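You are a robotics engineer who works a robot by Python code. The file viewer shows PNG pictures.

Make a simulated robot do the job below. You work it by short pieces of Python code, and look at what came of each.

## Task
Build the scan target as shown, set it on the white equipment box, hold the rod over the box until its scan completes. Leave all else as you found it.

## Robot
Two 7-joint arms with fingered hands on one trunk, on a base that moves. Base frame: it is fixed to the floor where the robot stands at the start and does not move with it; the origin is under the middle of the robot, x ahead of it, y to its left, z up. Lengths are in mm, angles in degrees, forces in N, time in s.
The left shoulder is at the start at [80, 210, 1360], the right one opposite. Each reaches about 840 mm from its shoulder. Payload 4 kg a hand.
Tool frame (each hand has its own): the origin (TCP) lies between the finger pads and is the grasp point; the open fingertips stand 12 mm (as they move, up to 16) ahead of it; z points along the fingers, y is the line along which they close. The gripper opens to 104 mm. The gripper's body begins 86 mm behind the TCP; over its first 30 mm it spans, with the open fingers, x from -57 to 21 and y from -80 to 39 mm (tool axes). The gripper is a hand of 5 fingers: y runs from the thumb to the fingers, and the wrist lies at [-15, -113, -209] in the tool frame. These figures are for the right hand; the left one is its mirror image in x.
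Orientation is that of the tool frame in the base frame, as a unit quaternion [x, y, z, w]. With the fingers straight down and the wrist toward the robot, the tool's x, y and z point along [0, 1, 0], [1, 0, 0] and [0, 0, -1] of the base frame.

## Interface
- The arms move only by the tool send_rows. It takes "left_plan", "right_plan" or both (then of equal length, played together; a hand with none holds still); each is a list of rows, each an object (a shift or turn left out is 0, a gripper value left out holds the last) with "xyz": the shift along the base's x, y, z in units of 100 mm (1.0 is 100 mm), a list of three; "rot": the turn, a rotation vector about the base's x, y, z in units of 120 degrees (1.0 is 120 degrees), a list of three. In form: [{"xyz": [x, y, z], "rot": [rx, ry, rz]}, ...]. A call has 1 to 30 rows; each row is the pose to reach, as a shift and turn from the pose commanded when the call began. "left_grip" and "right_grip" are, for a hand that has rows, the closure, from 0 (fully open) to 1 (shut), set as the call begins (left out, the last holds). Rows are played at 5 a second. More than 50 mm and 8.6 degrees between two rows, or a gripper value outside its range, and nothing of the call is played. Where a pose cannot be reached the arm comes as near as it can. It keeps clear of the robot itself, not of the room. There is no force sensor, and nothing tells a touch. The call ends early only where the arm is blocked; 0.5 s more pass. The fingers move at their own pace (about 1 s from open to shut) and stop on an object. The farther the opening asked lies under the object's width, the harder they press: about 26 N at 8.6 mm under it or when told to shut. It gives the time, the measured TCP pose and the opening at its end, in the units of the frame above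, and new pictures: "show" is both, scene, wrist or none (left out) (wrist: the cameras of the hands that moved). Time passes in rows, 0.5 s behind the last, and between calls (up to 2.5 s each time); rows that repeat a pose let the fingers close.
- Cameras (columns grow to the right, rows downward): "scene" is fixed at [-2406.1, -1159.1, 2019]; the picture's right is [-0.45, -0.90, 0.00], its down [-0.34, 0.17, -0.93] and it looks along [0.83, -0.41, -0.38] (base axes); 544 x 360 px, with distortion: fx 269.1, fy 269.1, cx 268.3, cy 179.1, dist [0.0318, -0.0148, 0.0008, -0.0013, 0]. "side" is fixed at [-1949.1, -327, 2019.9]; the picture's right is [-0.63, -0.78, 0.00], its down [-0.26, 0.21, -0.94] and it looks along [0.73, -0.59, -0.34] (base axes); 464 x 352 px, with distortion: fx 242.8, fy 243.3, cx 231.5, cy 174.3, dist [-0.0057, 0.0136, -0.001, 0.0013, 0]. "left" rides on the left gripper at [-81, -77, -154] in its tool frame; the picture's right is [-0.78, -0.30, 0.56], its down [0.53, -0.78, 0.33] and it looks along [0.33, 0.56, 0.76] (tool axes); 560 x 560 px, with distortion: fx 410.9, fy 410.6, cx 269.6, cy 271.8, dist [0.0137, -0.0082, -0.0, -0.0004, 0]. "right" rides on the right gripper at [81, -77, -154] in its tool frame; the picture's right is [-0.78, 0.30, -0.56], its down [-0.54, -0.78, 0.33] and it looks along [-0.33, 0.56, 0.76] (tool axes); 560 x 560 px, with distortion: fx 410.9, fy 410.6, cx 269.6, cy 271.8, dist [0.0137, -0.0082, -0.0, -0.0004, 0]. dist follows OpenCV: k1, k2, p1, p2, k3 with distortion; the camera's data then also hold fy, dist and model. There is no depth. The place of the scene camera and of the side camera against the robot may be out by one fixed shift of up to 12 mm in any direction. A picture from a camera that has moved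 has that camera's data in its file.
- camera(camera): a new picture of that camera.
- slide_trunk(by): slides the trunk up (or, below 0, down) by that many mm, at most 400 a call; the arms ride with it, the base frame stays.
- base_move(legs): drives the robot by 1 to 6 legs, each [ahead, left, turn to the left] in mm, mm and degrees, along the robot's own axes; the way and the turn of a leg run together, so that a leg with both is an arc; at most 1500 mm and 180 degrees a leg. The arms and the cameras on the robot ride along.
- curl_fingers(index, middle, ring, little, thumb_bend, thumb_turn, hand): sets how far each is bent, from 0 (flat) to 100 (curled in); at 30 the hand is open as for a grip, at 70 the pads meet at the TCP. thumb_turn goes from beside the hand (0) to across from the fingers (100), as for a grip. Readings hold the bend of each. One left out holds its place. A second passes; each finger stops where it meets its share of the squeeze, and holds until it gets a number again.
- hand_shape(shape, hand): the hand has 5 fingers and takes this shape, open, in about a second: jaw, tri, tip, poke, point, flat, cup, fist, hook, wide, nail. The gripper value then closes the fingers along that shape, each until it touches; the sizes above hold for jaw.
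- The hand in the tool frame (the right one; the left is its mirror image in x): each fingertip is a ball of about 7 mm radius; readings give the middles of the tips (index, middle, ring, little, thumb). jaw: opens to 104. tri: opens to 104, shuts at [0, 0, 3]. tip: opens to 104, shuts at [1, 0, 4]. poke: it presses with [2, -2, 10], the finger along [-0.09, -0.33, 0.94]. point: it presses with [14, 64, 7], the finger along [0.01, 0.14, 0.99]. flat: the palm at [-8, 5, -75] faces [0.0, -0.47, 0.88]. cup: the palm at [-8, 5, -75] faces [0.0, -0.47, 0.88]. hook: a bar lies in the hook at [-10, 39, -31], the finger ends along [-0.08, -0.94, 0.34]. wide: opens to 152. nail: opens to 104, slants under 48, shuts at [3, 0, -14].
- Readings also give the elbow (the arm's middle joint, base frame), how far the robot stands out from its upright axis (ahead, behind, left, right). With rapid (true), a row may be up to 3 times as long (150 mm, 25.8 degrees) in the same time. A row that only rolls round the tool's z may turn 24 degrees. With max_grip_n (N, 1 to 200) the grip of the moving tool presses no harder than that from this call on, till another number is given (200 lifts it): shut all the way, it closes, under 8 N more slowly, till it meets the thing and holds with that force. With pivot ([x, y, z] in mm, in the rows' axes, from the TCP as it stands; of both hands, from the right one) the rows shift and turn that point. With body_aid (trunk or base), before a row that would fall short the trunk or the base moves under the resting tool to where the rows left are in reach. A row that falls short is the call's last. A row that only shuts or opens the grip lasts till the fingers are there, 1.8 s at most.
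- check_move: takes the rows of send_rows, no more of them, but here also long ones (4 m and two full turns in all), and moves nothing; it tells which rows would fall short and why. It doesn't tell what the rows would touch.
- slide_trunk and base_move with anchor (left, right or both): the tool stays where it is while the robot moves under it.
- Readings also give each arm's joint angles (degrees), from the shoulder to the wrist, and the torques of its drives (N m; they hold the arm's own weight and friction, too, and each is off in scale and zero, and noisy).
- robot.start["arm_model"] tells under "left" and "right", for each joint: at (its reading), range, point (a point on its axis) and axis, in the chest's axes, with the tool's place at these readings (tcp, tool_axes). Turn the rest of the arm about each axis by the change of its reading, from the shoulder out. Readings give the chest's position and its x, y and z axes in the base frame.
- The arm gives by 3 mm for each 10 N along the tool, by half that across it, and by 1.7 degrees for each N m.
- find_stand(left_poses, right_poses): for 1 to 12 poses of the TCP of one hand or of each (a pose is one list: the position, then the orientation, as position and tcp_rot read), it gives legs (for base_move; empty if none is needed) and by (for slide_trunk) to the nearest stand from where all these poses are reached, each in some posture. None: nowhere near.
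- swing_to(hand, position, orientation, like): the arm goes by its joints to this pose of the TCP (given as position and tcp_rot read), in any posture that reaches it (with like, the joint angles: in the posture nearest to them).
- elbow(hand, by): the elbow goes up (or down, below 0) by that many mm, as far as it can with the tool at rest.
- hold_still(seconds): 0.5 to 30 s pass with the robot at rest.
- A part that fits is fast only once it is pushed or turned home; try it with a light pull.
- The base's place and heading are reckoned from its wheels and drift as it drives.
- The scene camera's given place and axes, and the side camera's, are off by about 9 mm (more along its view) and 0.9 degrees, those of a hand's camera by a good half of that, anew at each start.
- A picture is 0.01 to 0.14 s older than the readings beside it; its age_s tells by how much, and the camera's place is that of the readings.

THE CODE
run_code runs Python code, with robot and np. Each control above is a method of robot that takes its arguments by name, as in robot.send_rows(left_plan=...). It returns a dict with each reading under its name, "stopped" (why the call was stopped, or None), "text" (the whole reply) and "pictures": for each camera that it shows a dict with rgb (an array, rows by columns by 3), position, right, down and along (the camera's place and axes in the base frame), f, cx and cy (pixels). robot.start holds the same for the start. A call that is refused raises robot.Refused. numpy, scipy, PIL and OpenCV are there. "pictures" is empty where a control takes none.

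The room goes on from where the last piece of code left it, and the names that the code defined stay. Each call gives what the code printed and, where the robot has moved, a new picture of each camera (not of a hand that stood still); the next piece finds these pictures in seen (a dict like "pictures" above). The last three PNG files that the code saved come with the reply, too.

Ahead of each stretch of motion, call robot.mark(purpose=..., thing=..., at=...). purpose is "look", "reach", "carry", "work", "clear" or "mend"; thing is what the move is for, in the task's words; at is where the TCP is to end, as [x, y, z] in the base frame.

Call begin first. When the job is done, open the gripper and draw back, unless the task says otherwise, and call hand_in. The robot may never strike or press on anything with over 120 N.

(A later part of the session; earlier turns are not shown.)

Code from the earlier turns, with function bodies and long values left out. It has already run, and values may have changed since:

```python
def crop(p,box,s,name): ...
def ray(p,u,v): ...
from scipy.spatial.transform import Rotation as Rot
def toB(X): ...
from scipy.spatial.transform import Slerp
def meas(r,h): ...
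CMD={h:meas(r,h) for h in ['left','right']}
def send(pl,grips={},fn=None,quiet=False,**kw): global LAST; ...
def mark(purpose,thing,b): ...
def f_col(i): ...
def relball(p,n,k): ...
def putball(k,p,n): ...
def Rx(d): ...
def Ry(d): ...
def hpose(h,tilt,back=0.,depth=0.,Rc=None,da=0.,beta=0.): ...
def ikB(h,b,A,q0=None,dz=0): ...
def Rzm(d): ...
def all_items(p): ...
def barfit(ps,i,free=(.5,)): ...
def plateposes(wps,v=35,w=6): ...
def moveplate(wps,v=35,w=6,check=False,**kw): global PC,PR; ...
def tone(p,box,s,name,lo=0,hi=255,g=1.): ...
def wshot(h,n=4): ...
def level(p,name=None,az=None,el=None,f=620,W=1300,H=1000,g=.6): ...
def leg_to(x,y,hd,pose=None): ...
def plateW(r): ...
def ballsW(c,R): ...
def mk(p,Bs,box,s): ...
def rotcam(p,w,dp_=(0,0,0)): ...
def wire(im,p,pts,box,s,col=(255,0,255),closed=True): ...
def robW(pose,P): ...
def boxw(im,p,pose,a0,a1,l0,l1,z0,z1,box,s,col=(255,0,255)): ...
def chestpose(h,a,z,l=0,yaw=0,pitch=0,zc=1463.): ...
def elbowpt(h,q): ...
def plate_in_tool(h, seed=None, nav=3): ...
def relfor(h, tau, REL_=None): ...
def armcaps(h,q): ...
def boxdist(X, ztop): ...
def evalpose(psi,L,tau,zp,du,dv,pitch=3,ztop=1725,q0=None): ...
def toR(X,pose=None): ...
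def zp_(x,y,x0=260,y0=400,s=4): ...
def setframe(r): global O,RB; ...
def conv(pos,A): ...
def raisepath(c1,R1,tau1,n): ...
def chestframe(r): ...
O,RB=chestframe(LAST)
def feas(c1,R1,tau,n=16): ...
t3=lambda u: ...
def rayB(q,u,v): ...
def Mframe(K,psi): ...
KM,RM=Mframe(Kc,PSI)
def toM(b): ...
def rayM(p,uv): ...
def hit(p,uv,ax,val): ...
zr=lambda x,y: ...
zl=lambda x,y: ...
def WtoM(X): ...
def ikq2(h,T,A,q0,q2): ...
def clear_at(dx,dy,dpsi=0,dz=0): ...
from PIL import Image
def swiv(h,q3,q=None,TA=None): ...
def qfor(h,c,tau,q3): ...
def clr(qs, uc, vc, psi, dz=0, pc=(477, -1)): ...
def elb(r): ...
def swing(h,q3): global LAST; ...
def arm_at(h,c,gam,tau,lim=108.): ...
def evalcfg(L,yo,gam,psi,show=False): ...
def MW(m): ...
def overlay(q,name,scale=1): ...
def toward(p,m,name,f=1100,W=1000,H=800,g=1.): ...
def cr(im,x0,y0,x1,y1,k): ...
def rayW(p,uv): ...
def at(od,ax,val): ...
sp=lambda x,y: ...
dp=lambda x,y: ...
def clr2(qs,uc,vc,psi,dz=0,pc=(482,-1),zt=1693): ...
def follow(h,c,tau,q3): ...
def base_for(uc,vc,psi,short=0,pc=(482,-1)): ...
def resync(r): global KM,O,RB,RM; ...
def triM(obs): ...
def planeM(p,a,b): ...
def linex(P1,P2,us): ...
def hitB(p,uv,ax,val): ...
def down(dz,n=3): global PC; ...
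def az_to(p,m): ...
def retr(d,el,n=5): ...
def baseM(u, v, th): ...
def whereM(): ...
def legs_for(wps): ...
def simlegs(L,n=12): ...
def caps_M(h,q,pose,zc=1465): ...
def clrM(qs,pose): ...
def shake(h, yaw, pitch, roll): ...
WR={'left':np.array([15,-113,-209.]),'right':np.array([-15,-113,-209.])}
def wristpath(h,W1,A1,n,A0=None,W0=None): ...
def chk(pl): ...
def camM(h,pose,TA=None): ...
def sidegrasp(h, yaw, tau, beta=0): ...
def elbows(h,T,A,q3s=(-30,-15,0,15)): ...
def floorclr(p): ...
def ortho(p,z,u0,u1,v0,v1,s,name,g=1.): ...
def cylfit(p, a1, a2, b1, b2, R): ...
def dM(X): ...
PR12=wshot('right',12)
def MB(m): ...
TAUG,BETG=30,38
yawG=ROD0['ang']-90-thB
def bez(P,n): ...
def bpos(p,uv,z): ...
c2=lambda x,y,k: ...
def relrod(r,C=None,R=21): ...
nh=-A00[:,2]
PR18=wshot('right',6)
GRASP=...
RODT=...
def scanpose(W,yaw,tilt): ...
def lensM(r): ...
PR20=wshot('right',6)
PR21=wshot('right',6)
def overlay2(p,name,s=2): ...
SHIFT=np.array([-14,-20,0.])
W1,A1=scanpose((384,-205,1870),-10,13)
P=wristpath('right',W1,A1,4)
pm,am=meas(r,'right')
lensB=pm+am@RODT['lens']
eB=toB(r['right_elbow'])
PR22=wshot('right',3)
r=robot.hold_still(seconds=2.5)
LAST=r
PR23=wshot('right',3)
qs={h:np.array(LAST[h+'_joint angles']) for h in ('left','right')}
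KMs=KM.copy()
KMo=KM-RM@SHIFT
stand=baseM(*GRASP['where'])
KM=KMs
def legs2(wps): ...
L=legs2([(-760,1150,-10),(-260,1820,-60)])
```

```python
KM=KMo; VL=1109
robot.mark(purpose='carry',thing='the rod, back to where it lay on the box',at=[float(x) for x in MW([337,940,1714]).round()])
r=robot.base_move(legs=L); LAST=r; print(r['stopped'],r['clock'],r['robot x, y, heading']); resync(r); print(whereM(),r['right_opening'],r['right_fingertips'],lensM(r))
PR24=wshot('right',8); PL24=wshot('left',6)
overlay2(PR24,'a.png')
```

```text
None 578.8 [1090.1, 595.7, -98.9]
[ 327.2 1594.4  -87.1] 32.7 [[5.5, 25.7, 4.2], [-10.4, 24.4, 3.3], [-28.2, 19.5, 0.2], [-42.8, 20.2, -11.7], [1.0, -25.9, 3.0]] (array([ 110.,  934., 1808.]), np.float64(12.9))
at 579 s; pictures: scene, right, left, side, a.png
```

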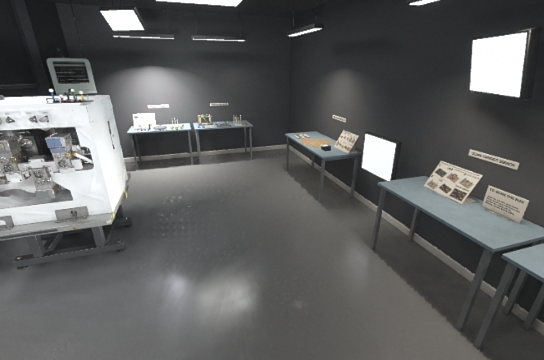

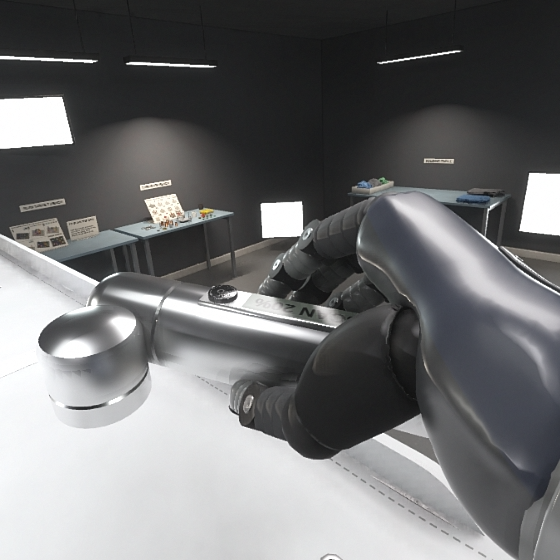

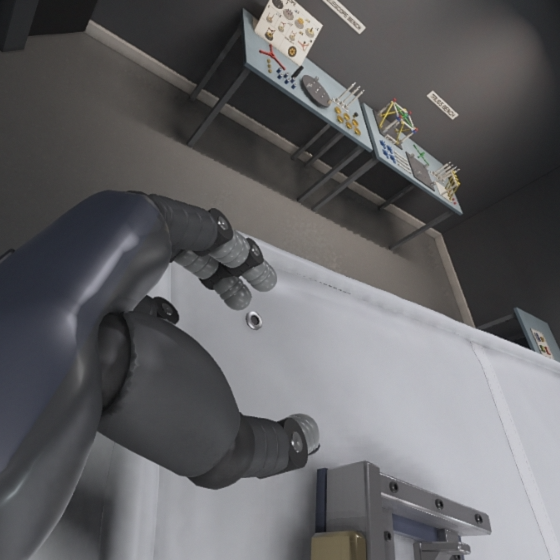

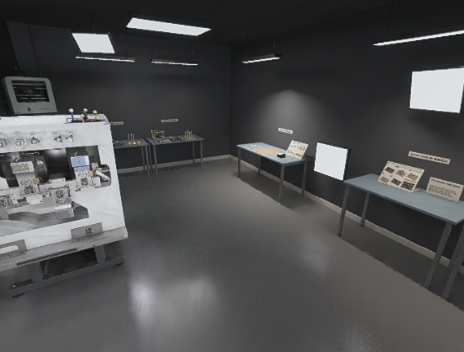

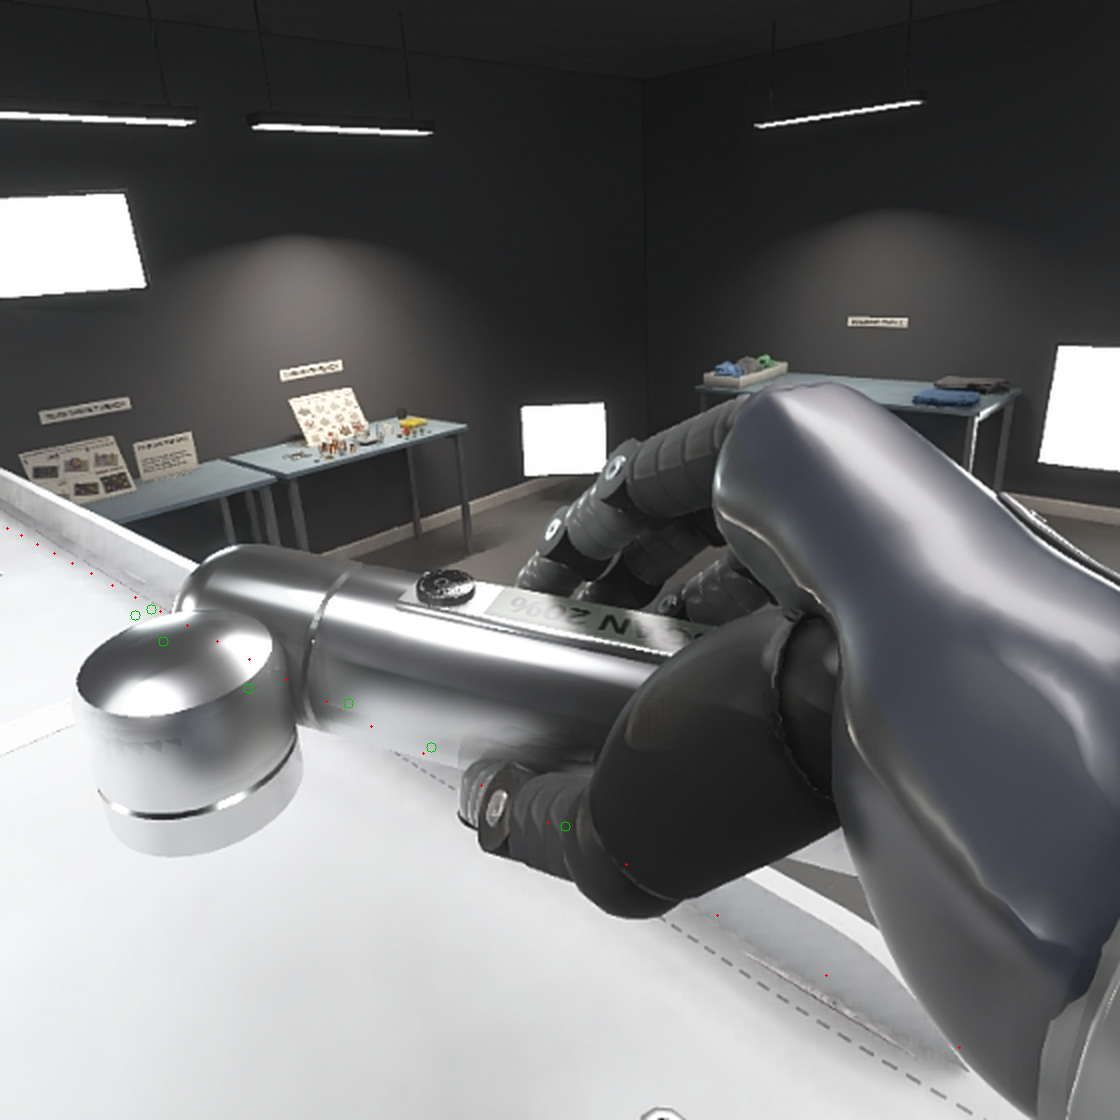

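```python
def hB(uv,z): return hitB(PL24,uv,2,z)
old=[((291,340),1686),((356,486),1690),((489,353),1690),((408,481),1735)]; new=[((254,320),1686),((317,469),1690),((471,341),1690),((367,461),1735)]
Xo=np.array([hB(*o) for o in old])[:,:2]; Xn=np.array([hB(*o) for o in new])[:,:2]; print(Xo,Xn,Xn-Xo)
az=lambda uv:np.degrees(np.arctan2(*(ray(PL24,*uv)@RB)[[1,0]]))
print([round(az(b)-az(a),2) for a,b in (((100,28),(88,24)),((468,217),(463,212)),((196,150),(189,144)),((252,17),(243,9)))])
a,b=Xo-Xo.mean(0),Xn-Xn.mean(0); ang=np.degrees(np.arctan2(np.sum(a[:,0]*b[:,1]-a[:,1]*b[:,0]),np.sum(a*b))); print(ang)
print('lip',[bpos(PR24,uv,1709).tolist() for uv in ((0,235),(90,280),(440,470))],'grommet front',bpos(PR24,(331,560),1686),'was',bpos(PR20,(409,493),1686))
```

```text
[[ 669.   408.5]
 [ 705.3  297.8]
 [1036.4  428.9]
 [ 705.4  296.1]] [[632.9 420.9]
 [668.4 312. ]
 [995.  441.7]
 [668.1 310.7]] [[-36.1  12.4]
 [-36.9  14.2]
 [-41.4  12.8]
 [-37.3  14.6]]
[np.float64(1.39), np.float64(0.88), np.float64(1.41), np.float64(1.38)]
0.03504358752698442
lip [[-82.8, 38.7, 1709.0], [-66.7, 507.4, 1709.0], [-37.4, 1041.9, 1709.0]] grommet front [  39.6 1011.7 1686. ] was [  65.3 1020.8 1686. ]
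at 579 s; pictures: none, as the robot has not moved
```

```python
def setwhere(u,v,th):
    global KM,RM
    RM=Rzm(-th); KM=-RM@np.array([u,v,0.])
setwhere(344.4,1607.6,-86.4); print(whereM())
L=legs_for([tuple(GRASP['where'])]); print(np.round(L,1))
r=robot.base_move(legs=L); LAST=r; print(r['stopped'],r['clock']); resync(r); print(whereM())
PR25=wshot('right',4); PL25=wshot('left',4)
crop(PL25,(200,280,440,520),4,'a.png')
```

```text
[ 344.4 1607.6  -86.4]
[[-28.8  -2.7   1.1]]
None 580.2
[ 342.5 1636.7  -85.3]
at 580 s; pictures: scene, right, left, side, a.png
```

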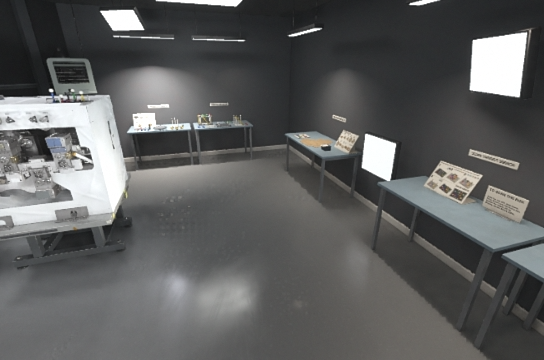

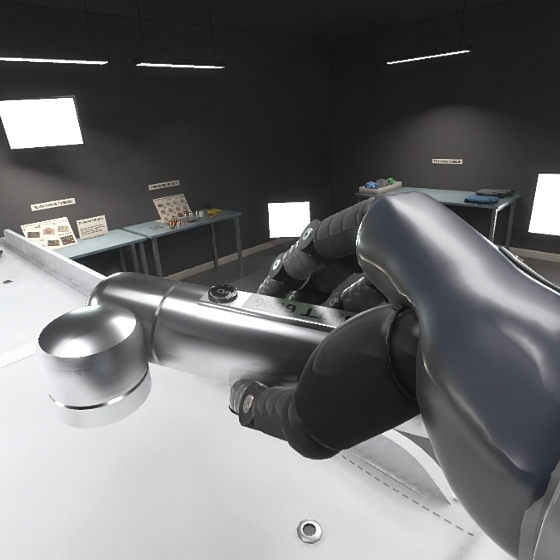

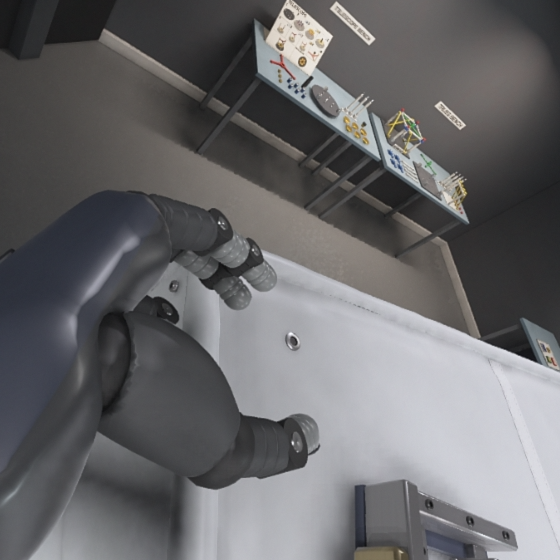

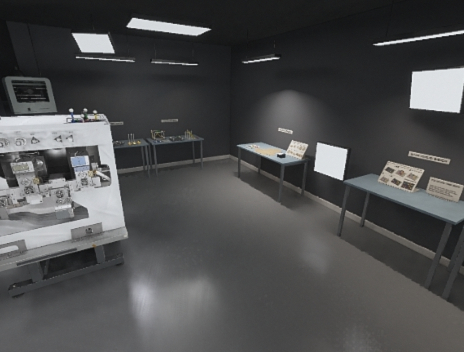

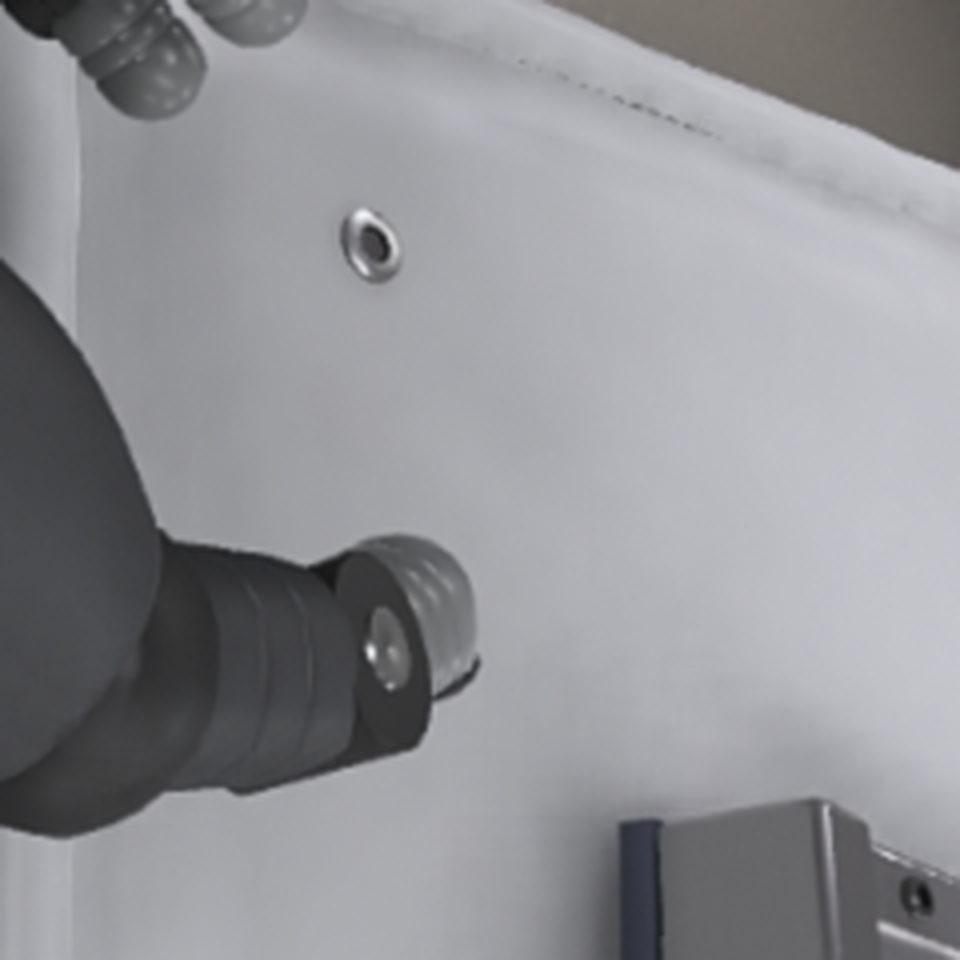

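```python
pg,Ag=GRASP['cmd']; pg=pg+[0,-1.5,0]
P=wristpath('right',pg+[-4,0,27]+Ag@WR['right'],Ag,14)+[(pg+[-x,0,z],Ag) for x,z in ((3,20),(2,13),(1,7),(0,3),(0,1))]
print(chk({'right':P})[:200],[round(min((p+a@RODT['tip'])[2]-10,(p+a@RODT['lens'])[2])) for p,a in P],[toM(p+a@RODT['tip']).round().tolist() for p,a in P[:8:2]])
r=send({'right':P}); elb(r); relrod(r)
PR26=wshot('right',6)
Image.fromarray(np.hstack([PR18['rgb'][130:520,0:480],PR26['rgb'][130:520,0:480]])).resize((1840,748),Image.LANCZOS).save('a.png')
```

```text
right hand would fall short: row 13, 14 (row 13: the arm would meet the robot's body; short by 8.0 mm and 2.0 degrees; another posture of the arm reaches the last pose; with body_aid the robot looks f [1779, 1776, 1772, 1769, 1765, 1760, 1756, 1751, 1745, 1737, 1730, 1722, 1715, 1712, 1705, 1698, 1692, 1688, 1686] [[7.0, 1153.0, 1789.0], [24.0, 1107.0, 1782.0], [46.0, 1064.0, 1775.0], [71.0, 1024.0, 1766.0]]
right at [ 695.6  -76.7 1741.6] err [  1.2 -14.8  31.2] rot err [ 0.22 -1.01 -4.88] open 32.7
left [20.1, 111.1, -13.7, 68.1, -8.4, -112.6, 102.8] [ 345.  315. 1560.]
right [-6.5, 114.7, 14.3, 33.0, 8.5, -78.4, 17.4] [ 357. -172. 1577.]
TCP along/y/normal [-13.6  15.1  28.4] open 32.7 torques [-0.89, 16.7, 0.72, 5.75, 0.72, 2.17, -0.08]
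  index [-8.7 41.3 28.7] gap 22.3 angle 60 over top 57.5
  middle [-22.   39.1  20. ] gap 15.9 angle 52 over top 48.7
  ring [-37.7  33.1  11.9] gap 7.2 angle 45 over top 38.8
  little [-56.5  32.3  12.9] gap 6.8 angle 47 over top 39.4
  thumb [ -9.  -10.5  26.1] gap 0.1 angle 137 over top 33.2
at 584 s; pictures: scene, right, left, side, a.png
```

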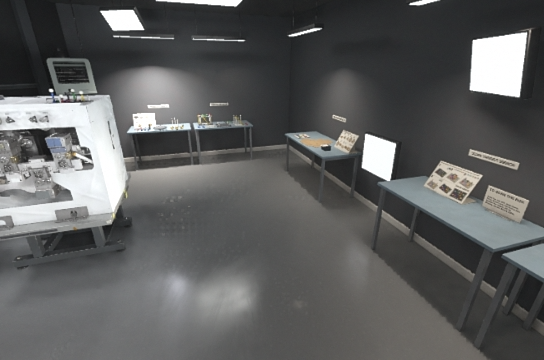

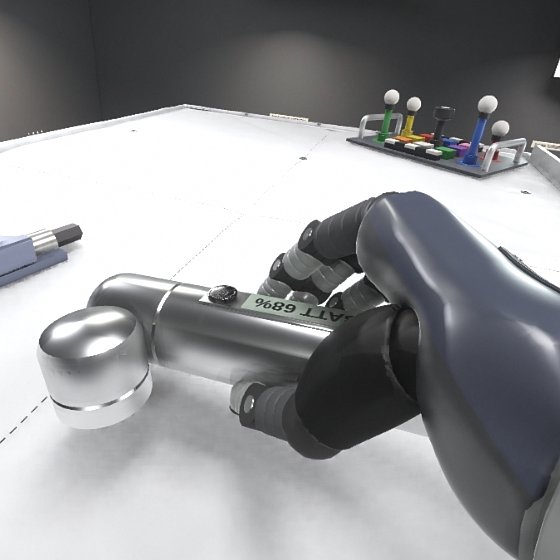

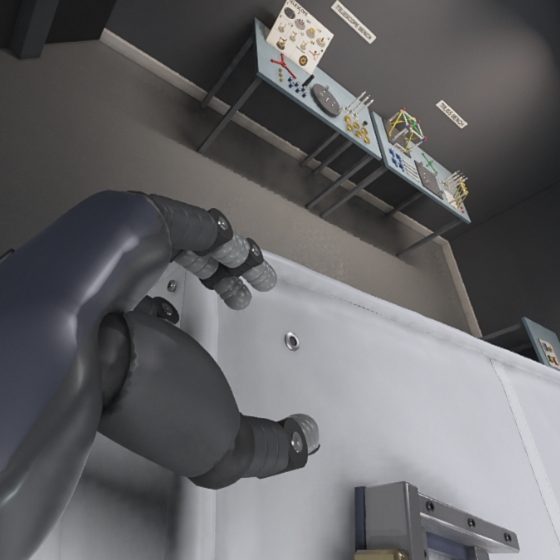

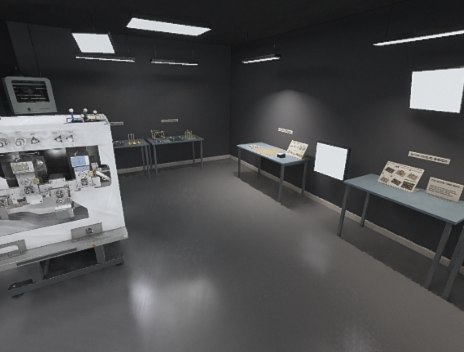

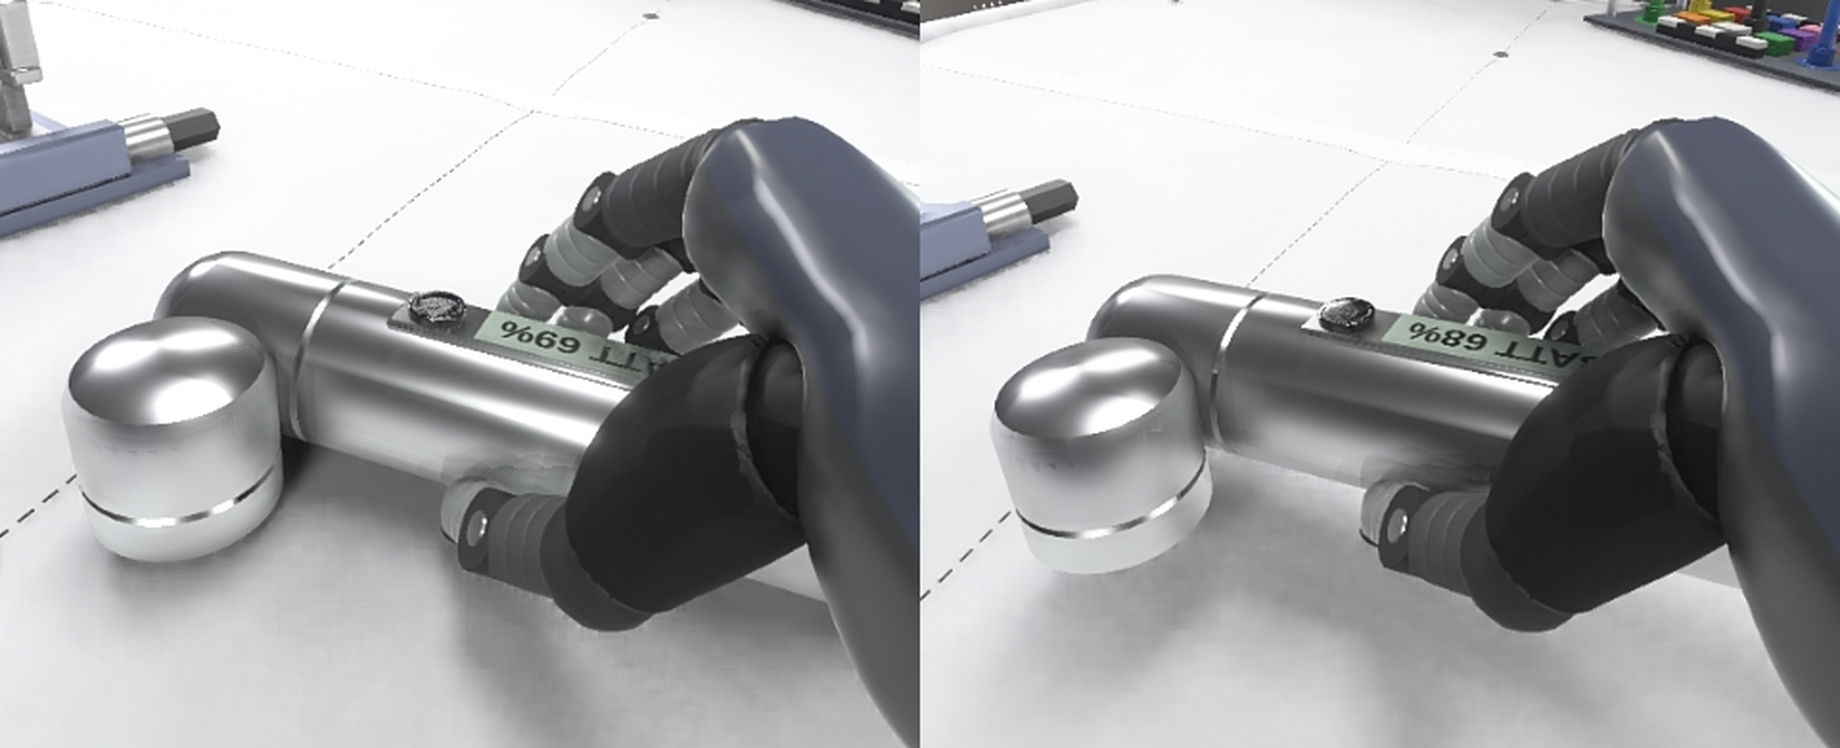

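```python
print(LAST['text'].split('left_position')[0][:500]); print([l for l in LAST['text'].split('\n') if 'short' in l])
c=robot.check_move(right_plan=[{'xyz':[0,0,0]}]); ft=np.array([toB(x) for x in c['right fingertips at the last pose, as now bent (base frame)']])
pm,am=meas(LAST,'right'); print((ft-(pm+np.array(LAST['right_fingertips'])@am.T)).round(1)); print(P[12][0],pm)
```

```text
clock: 583.8

["right hand out of reach, approached as far as the arm can: row 13 (row 13: the arm would meet the robot's body; short by 9.0 mm and 3.0 degrees)"]
[[-0.1  1.   3. ]
 [ 1.3  0.5  1.8]
 [ 0.5  0.7  2.7]
 [ 0.4  0.1  3.1]
 [ 0.3  0.7  2.3]]
[ 691.93  -69.45 1739.93] [ 695.6   -76.67 1741.6 ]
at 584 s; pictures: scene, side
```

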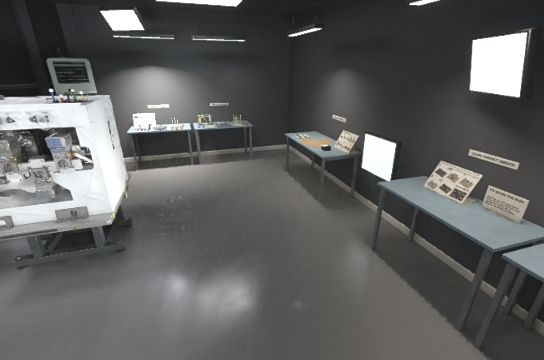

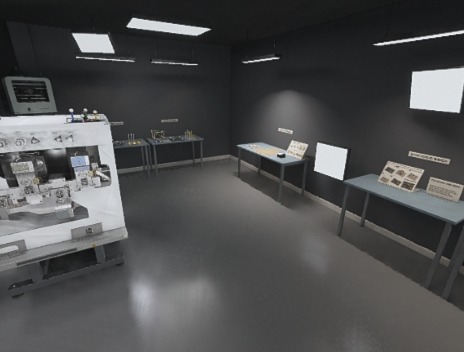

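```python
CMD['right']=(pm+[.5,.6,2.6],am); p0,A0=CMD['right']; sl=Slerp([0,1],Rot.from_matrix([A0,Ag])); pe=pg+[0,0,1]
P=[(p0+(pe-p0)*[u,u,w],sl([u]).as_matrix()[0]) for u,w in ((.1,.14),(.35,.33),(.65,.52),(.9,.68),(1,.82),(1,.93),(1,1))]
t=chk({'right':P}); print(t[:200],[round(min((p+a@RODT['tip'])[2]-10,(p+a@RODT['lens'])[2])) for p,a in P])
if t.startswith('every'):
    r=send({'right':P}); elb(r); relrod(r); print(clrM({'right':np.array(r['right_joint angles'])},whereM()))
    PR26=wshot('right',6)
    Image.fromarray(np.hstack([PR18['rgb'][130:520,0:480],PR26['rgb'][130:520,0:480]])).resize((1840,748),Image.LANCZOS).save('a.png')
```

```text
every row is in reach [1714, 1708, 1702, 1696, 1692, 1688, 1686]
right at [ 692.6  -61.3 1713.3] err [-1.8  0.6  2.9] rot err [ 0.14 -0.08 -0.11] open 32.8
left [20.1, 111.1, -13.7, 68.1, -8.4, -112.6, 102.9] [ 345.  315. 1560.]
right [-7.6, 109.7, 16.0, 37.7, 11.3, -80.7, 14.1] [ 364. -165. 1550.]
TCP along/y/normal [1.7 0.3 4.1] open 32.8 torques [-1.58, 13.62, 0.04, 3.12, 0.46, 0.5, -0.24]
  index [ 8.5 27.2  4.2] gap -0.5 angle 34 over top 29.3
  middle [-4.5 24.7 -4.9] gap -2.8 angle 14 over top 20.0
  ring [-20.7  20.9 -13. ] gap -3.4 angle -7 over top 11.0
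  little [-39.3  20.4 -13.1] gap -3.7 angle -8 over top 10.7
  thumb [  5.1 -24.5   3.7] gap -3.2 angle 196 over top 7.0
{'right': [7, 286, 597, 179]}
at 586 s; pictures: scene, right, side, a.png
```

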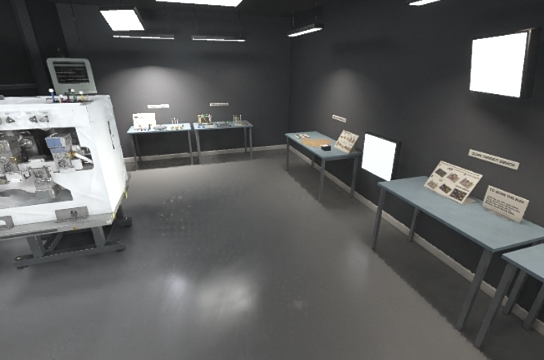

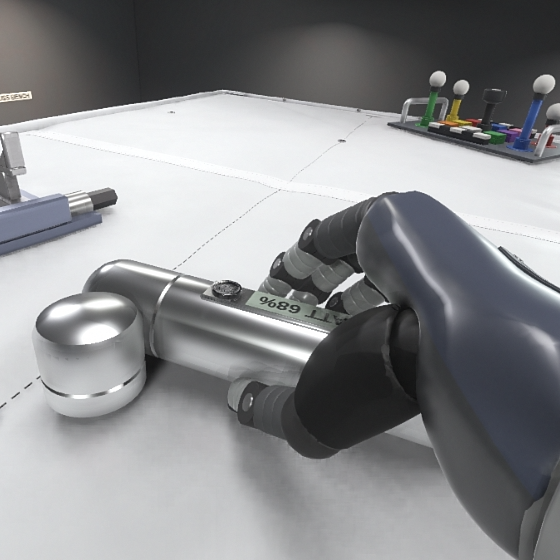

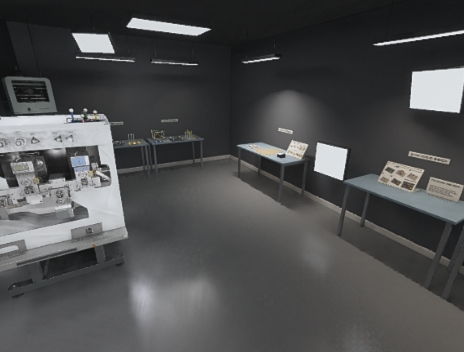

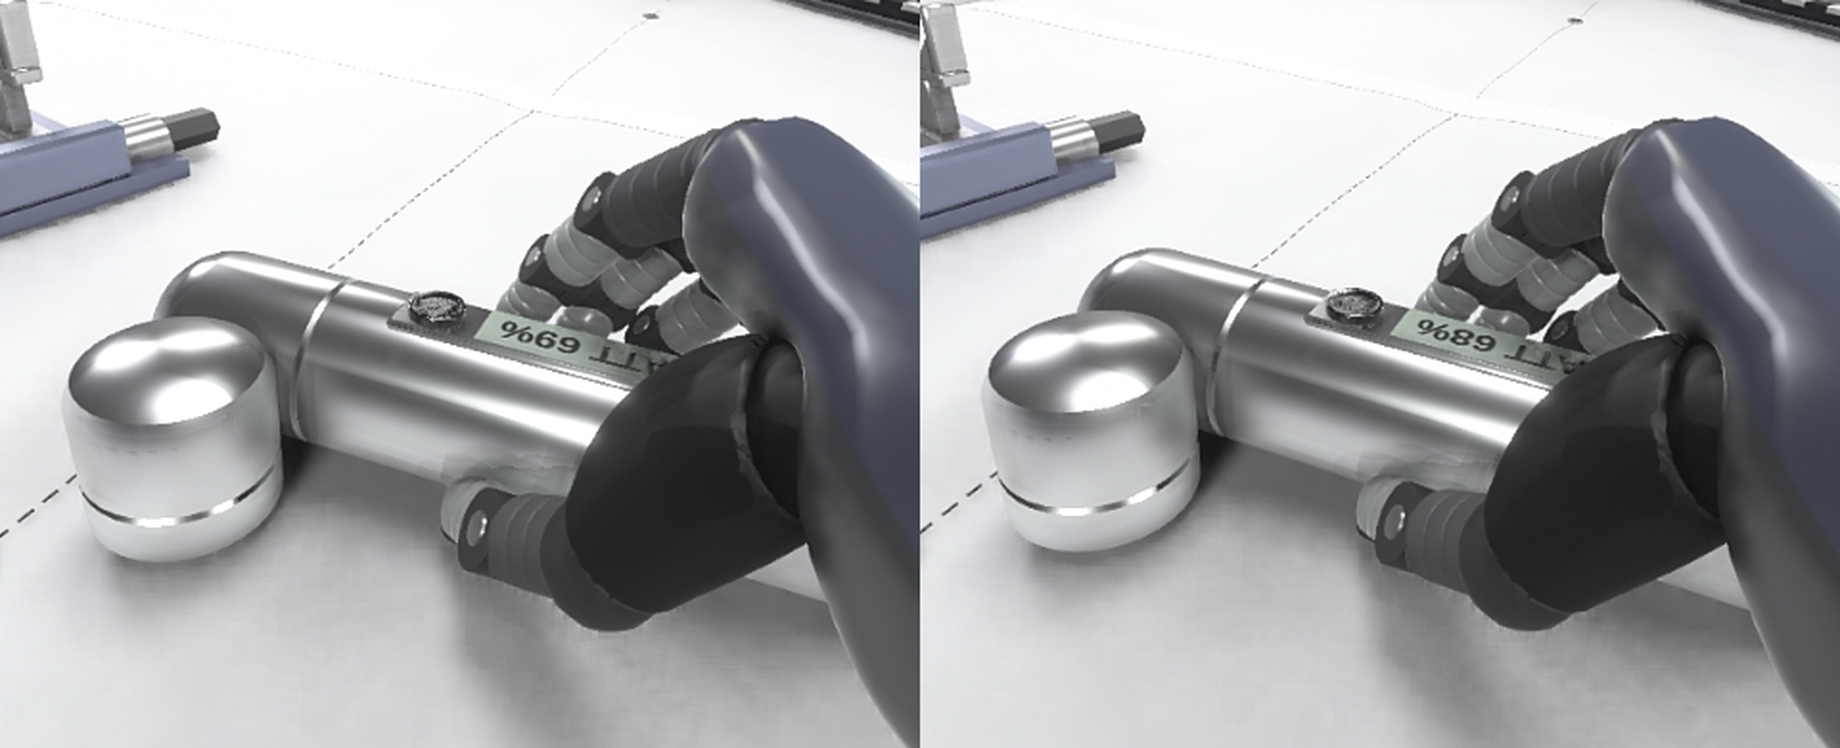

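```python
p0,A0=CMD['right']
P=[(p0+[0,0,1],A0),(p0+[0,0,2],A0),(p0+[0,0,3],A0)]
for d,dt in ((8,0),(18,1.5),(30,4),(42,7)): P.append((p0+[0,0,3]+nh*d+[0,0,.15*d],sidegrasp('right',yawG,25+dt,BETG)))
pl,Al=P[-1]; Ae=sidegrasp('right',yawG,36,BETG); pe=np.array([610,-70,1790.]); sl=Slerp([0,1],Rot.from_matrix([Al,Ae]))
P+=[(pl+(pe-pl)*[u,u,w],sl([u]).as_matrix()[0]) for u,w in ((.15,.4),(.45,.72),(.8,.92),(1,1))]
t=chk({'right':P}); print(t[:300],[(p+a@WR['right']).round().tolist() for p,a in P[3:]])
if t.startswith('every'):
    mark('clear','let go of the rod and draw back',pe)
    r=send({'right':P},{'right':1-58/104}); elb(r); print(r['right_opening'])
    PR27=wshot('right',8)
    print('button',bpos(PR27,(0,0),1737) is None)
    Image.fromarray(np.hstack([PR12['rgb'],PR27['rgb']])).resize((1680,840),Image.LANCZOS).save('a.png')
```

```text
every row is in reach [[522.0, -201.0, 1815.0], [515.0, -201.0, 1821.0], [506.0, -201.0, 1826.0], [497.0, -201.0, 1830.0], [486.0, -202.0, 1841.0], [465.0, -204.0, 1847.0], [440.0, -207.0, 1849.0], [426.0, -209.0, 1849.0]]
right at [ 608.9  -70.  1790.8] err [-1.1 -0.   0.8] rot err [-0.11  0.11 -0.08] open 59.4
left [20.0, 111.1, -13.7, 68.0, -8.4, -112.5, 102.9] [ 345.  315. 1560.]
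right [-9.8, 111.9, 14.0, 55.0, 11.6, -89.7, 14.8] [ 356. -159. 1564.]
59.4
button False
at 589 s; pictures: scene, right, side, a.png
```

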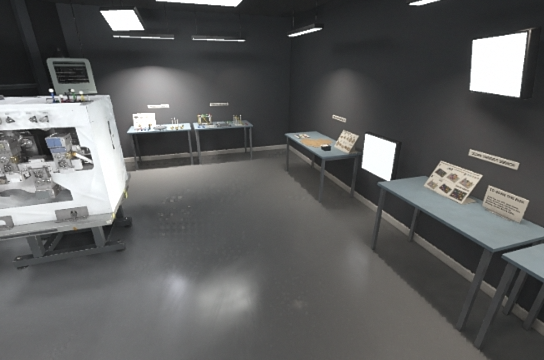

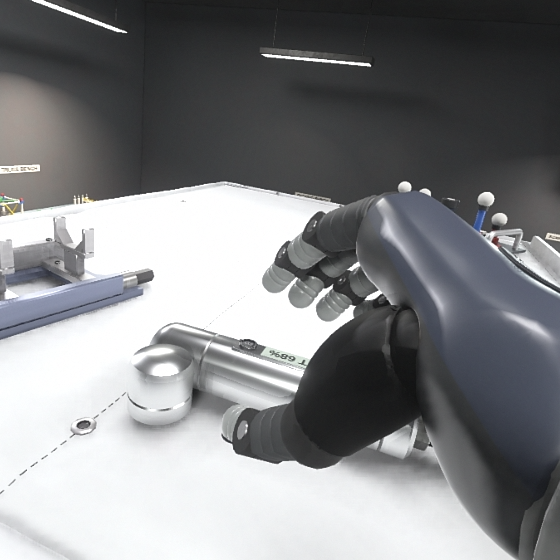

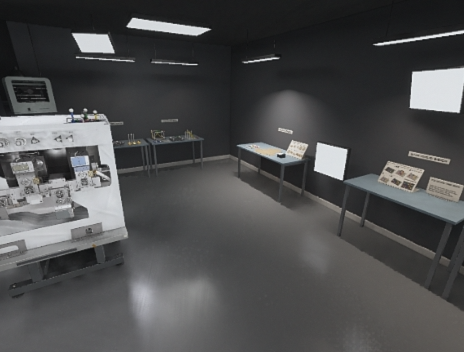

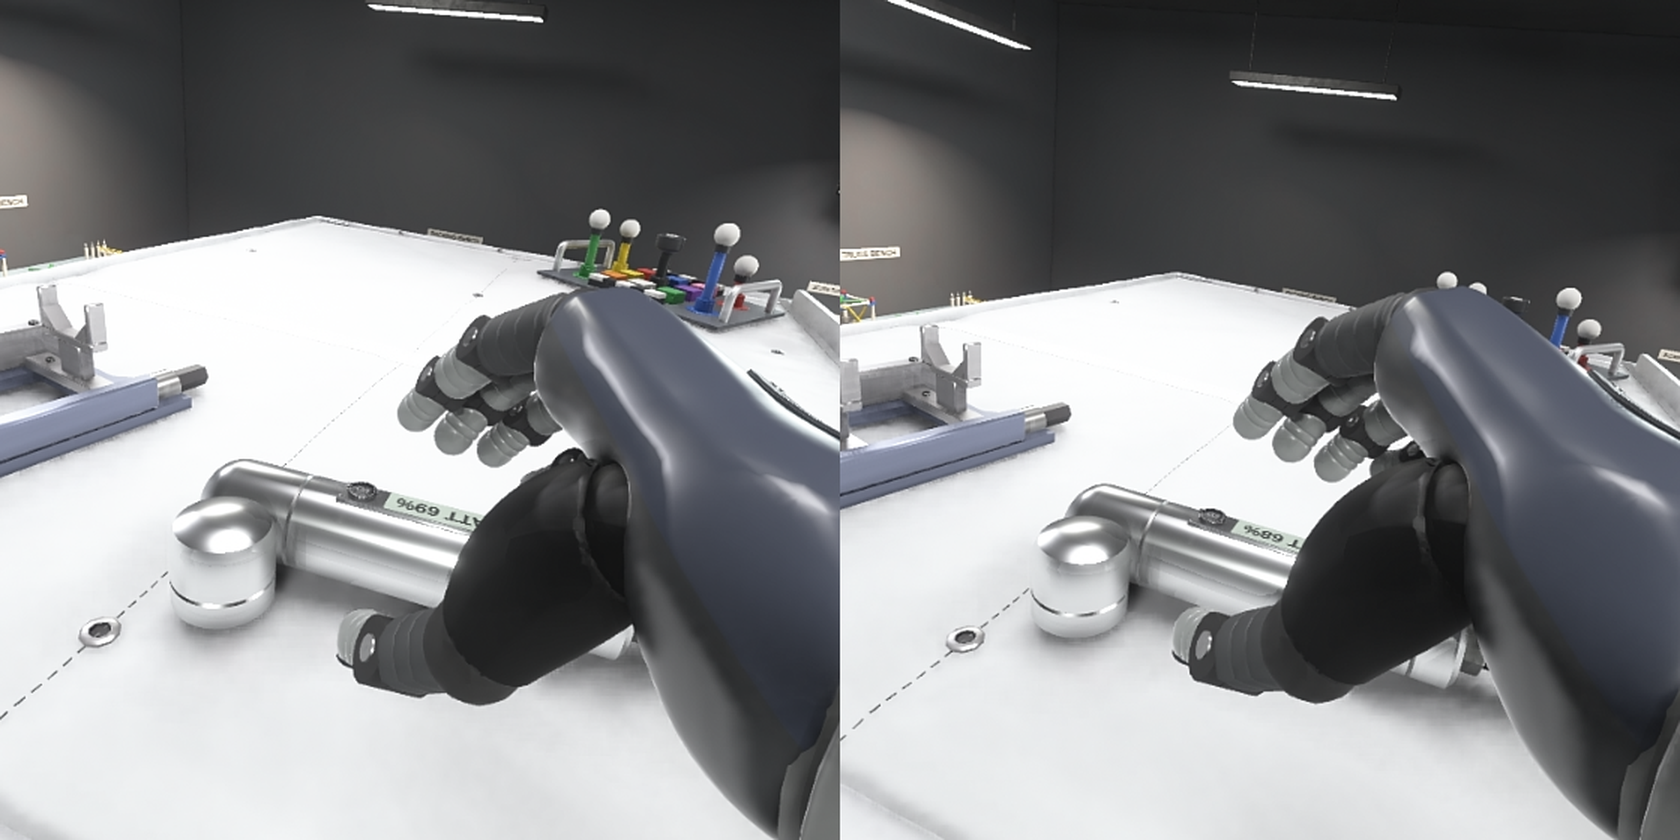

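```python
print('before',bpos(PR12,(241,327),1737)-bpos(PR12,(66.5,421),1686),'after',bpos(PR27,(248,344.5),1737)-bpos(PR27,(83.5,425.5),1686))
qs={h:np.array(LAST[h+'_joint angles']) for h in ('left','right')}
L=legs_for([(150,1800,-85.3)]); print(np.round(L),[(clrM(qs,p)['left'][0],clrM(qs,p)['right'][0],floorclr(p)[1]) for p in simlegs(L,4)])
robot.mark(purpose='clear',thing='draw back from the box and the rod',at=[float(x) for x in MW([130,1185,1790]).round()])
r=robot.base_move(legs=L); LAST=r; print(r['stopped'],r['clock']); resync(r); print(whereM())
PR28=wshot('right',12); PL28=wshot('left',8)
level(PR28,'a.png',az_to(PR28,[206,177,1700]),-8,4000,1400,700,1.0); level(PR26,'b.png',az_to(PR26,[206,177,1700]),-6,3000,1400,700,1.0);
```

```text
before [-79.7 -73.   51. ] after [-81.4 -71.3  51. ]
[[-179. -178.   -0.]] [(75, 82, 89), (101, 82, 89), (133, 92, 89), (168, 108, 89)]
None 591.1
[ 143.8 1806.1  -85.6]
at 591 s; pictures: scene, right, left, side, a.png, b.png
```

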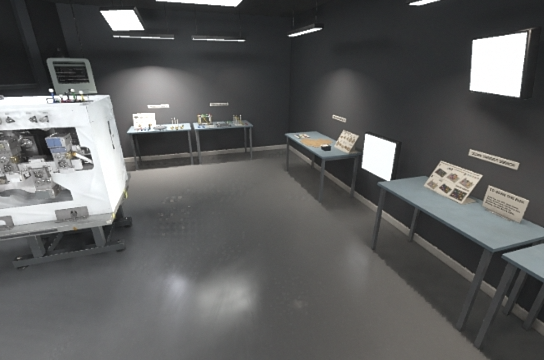

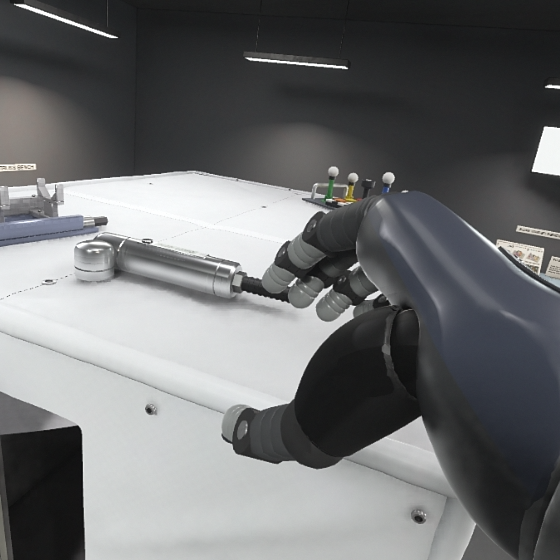

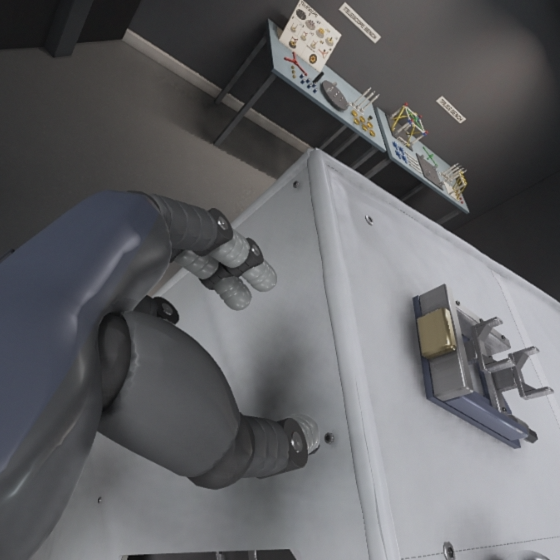

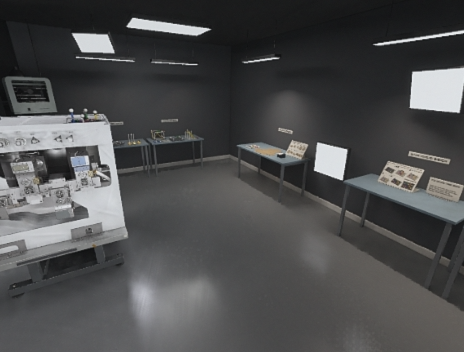

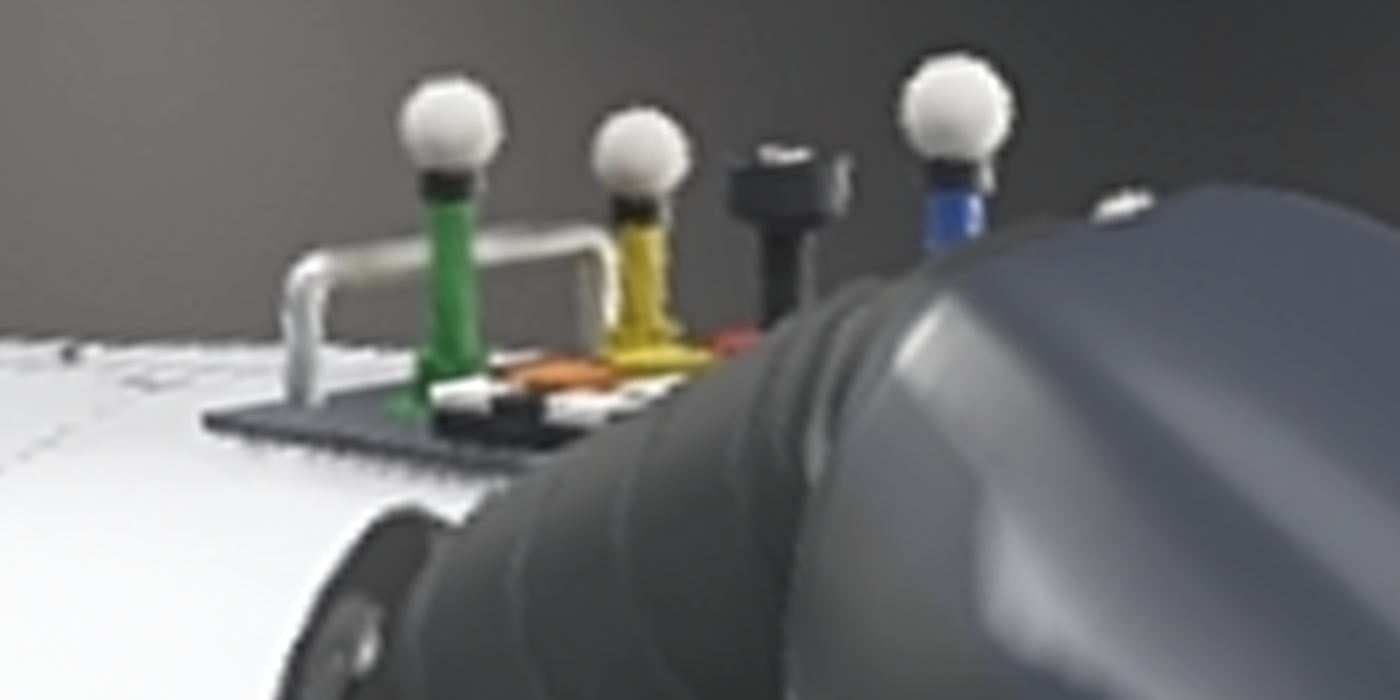

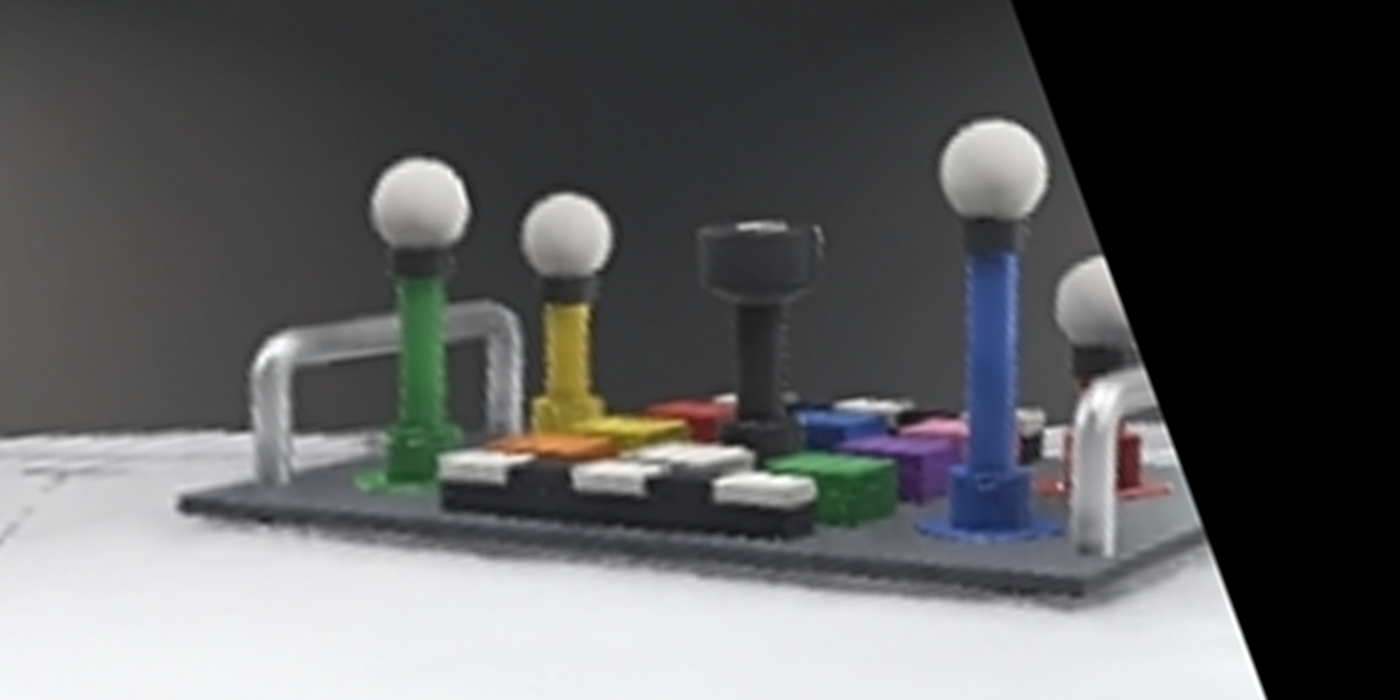

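Request:
hand_in()

```text
Handed in.
```

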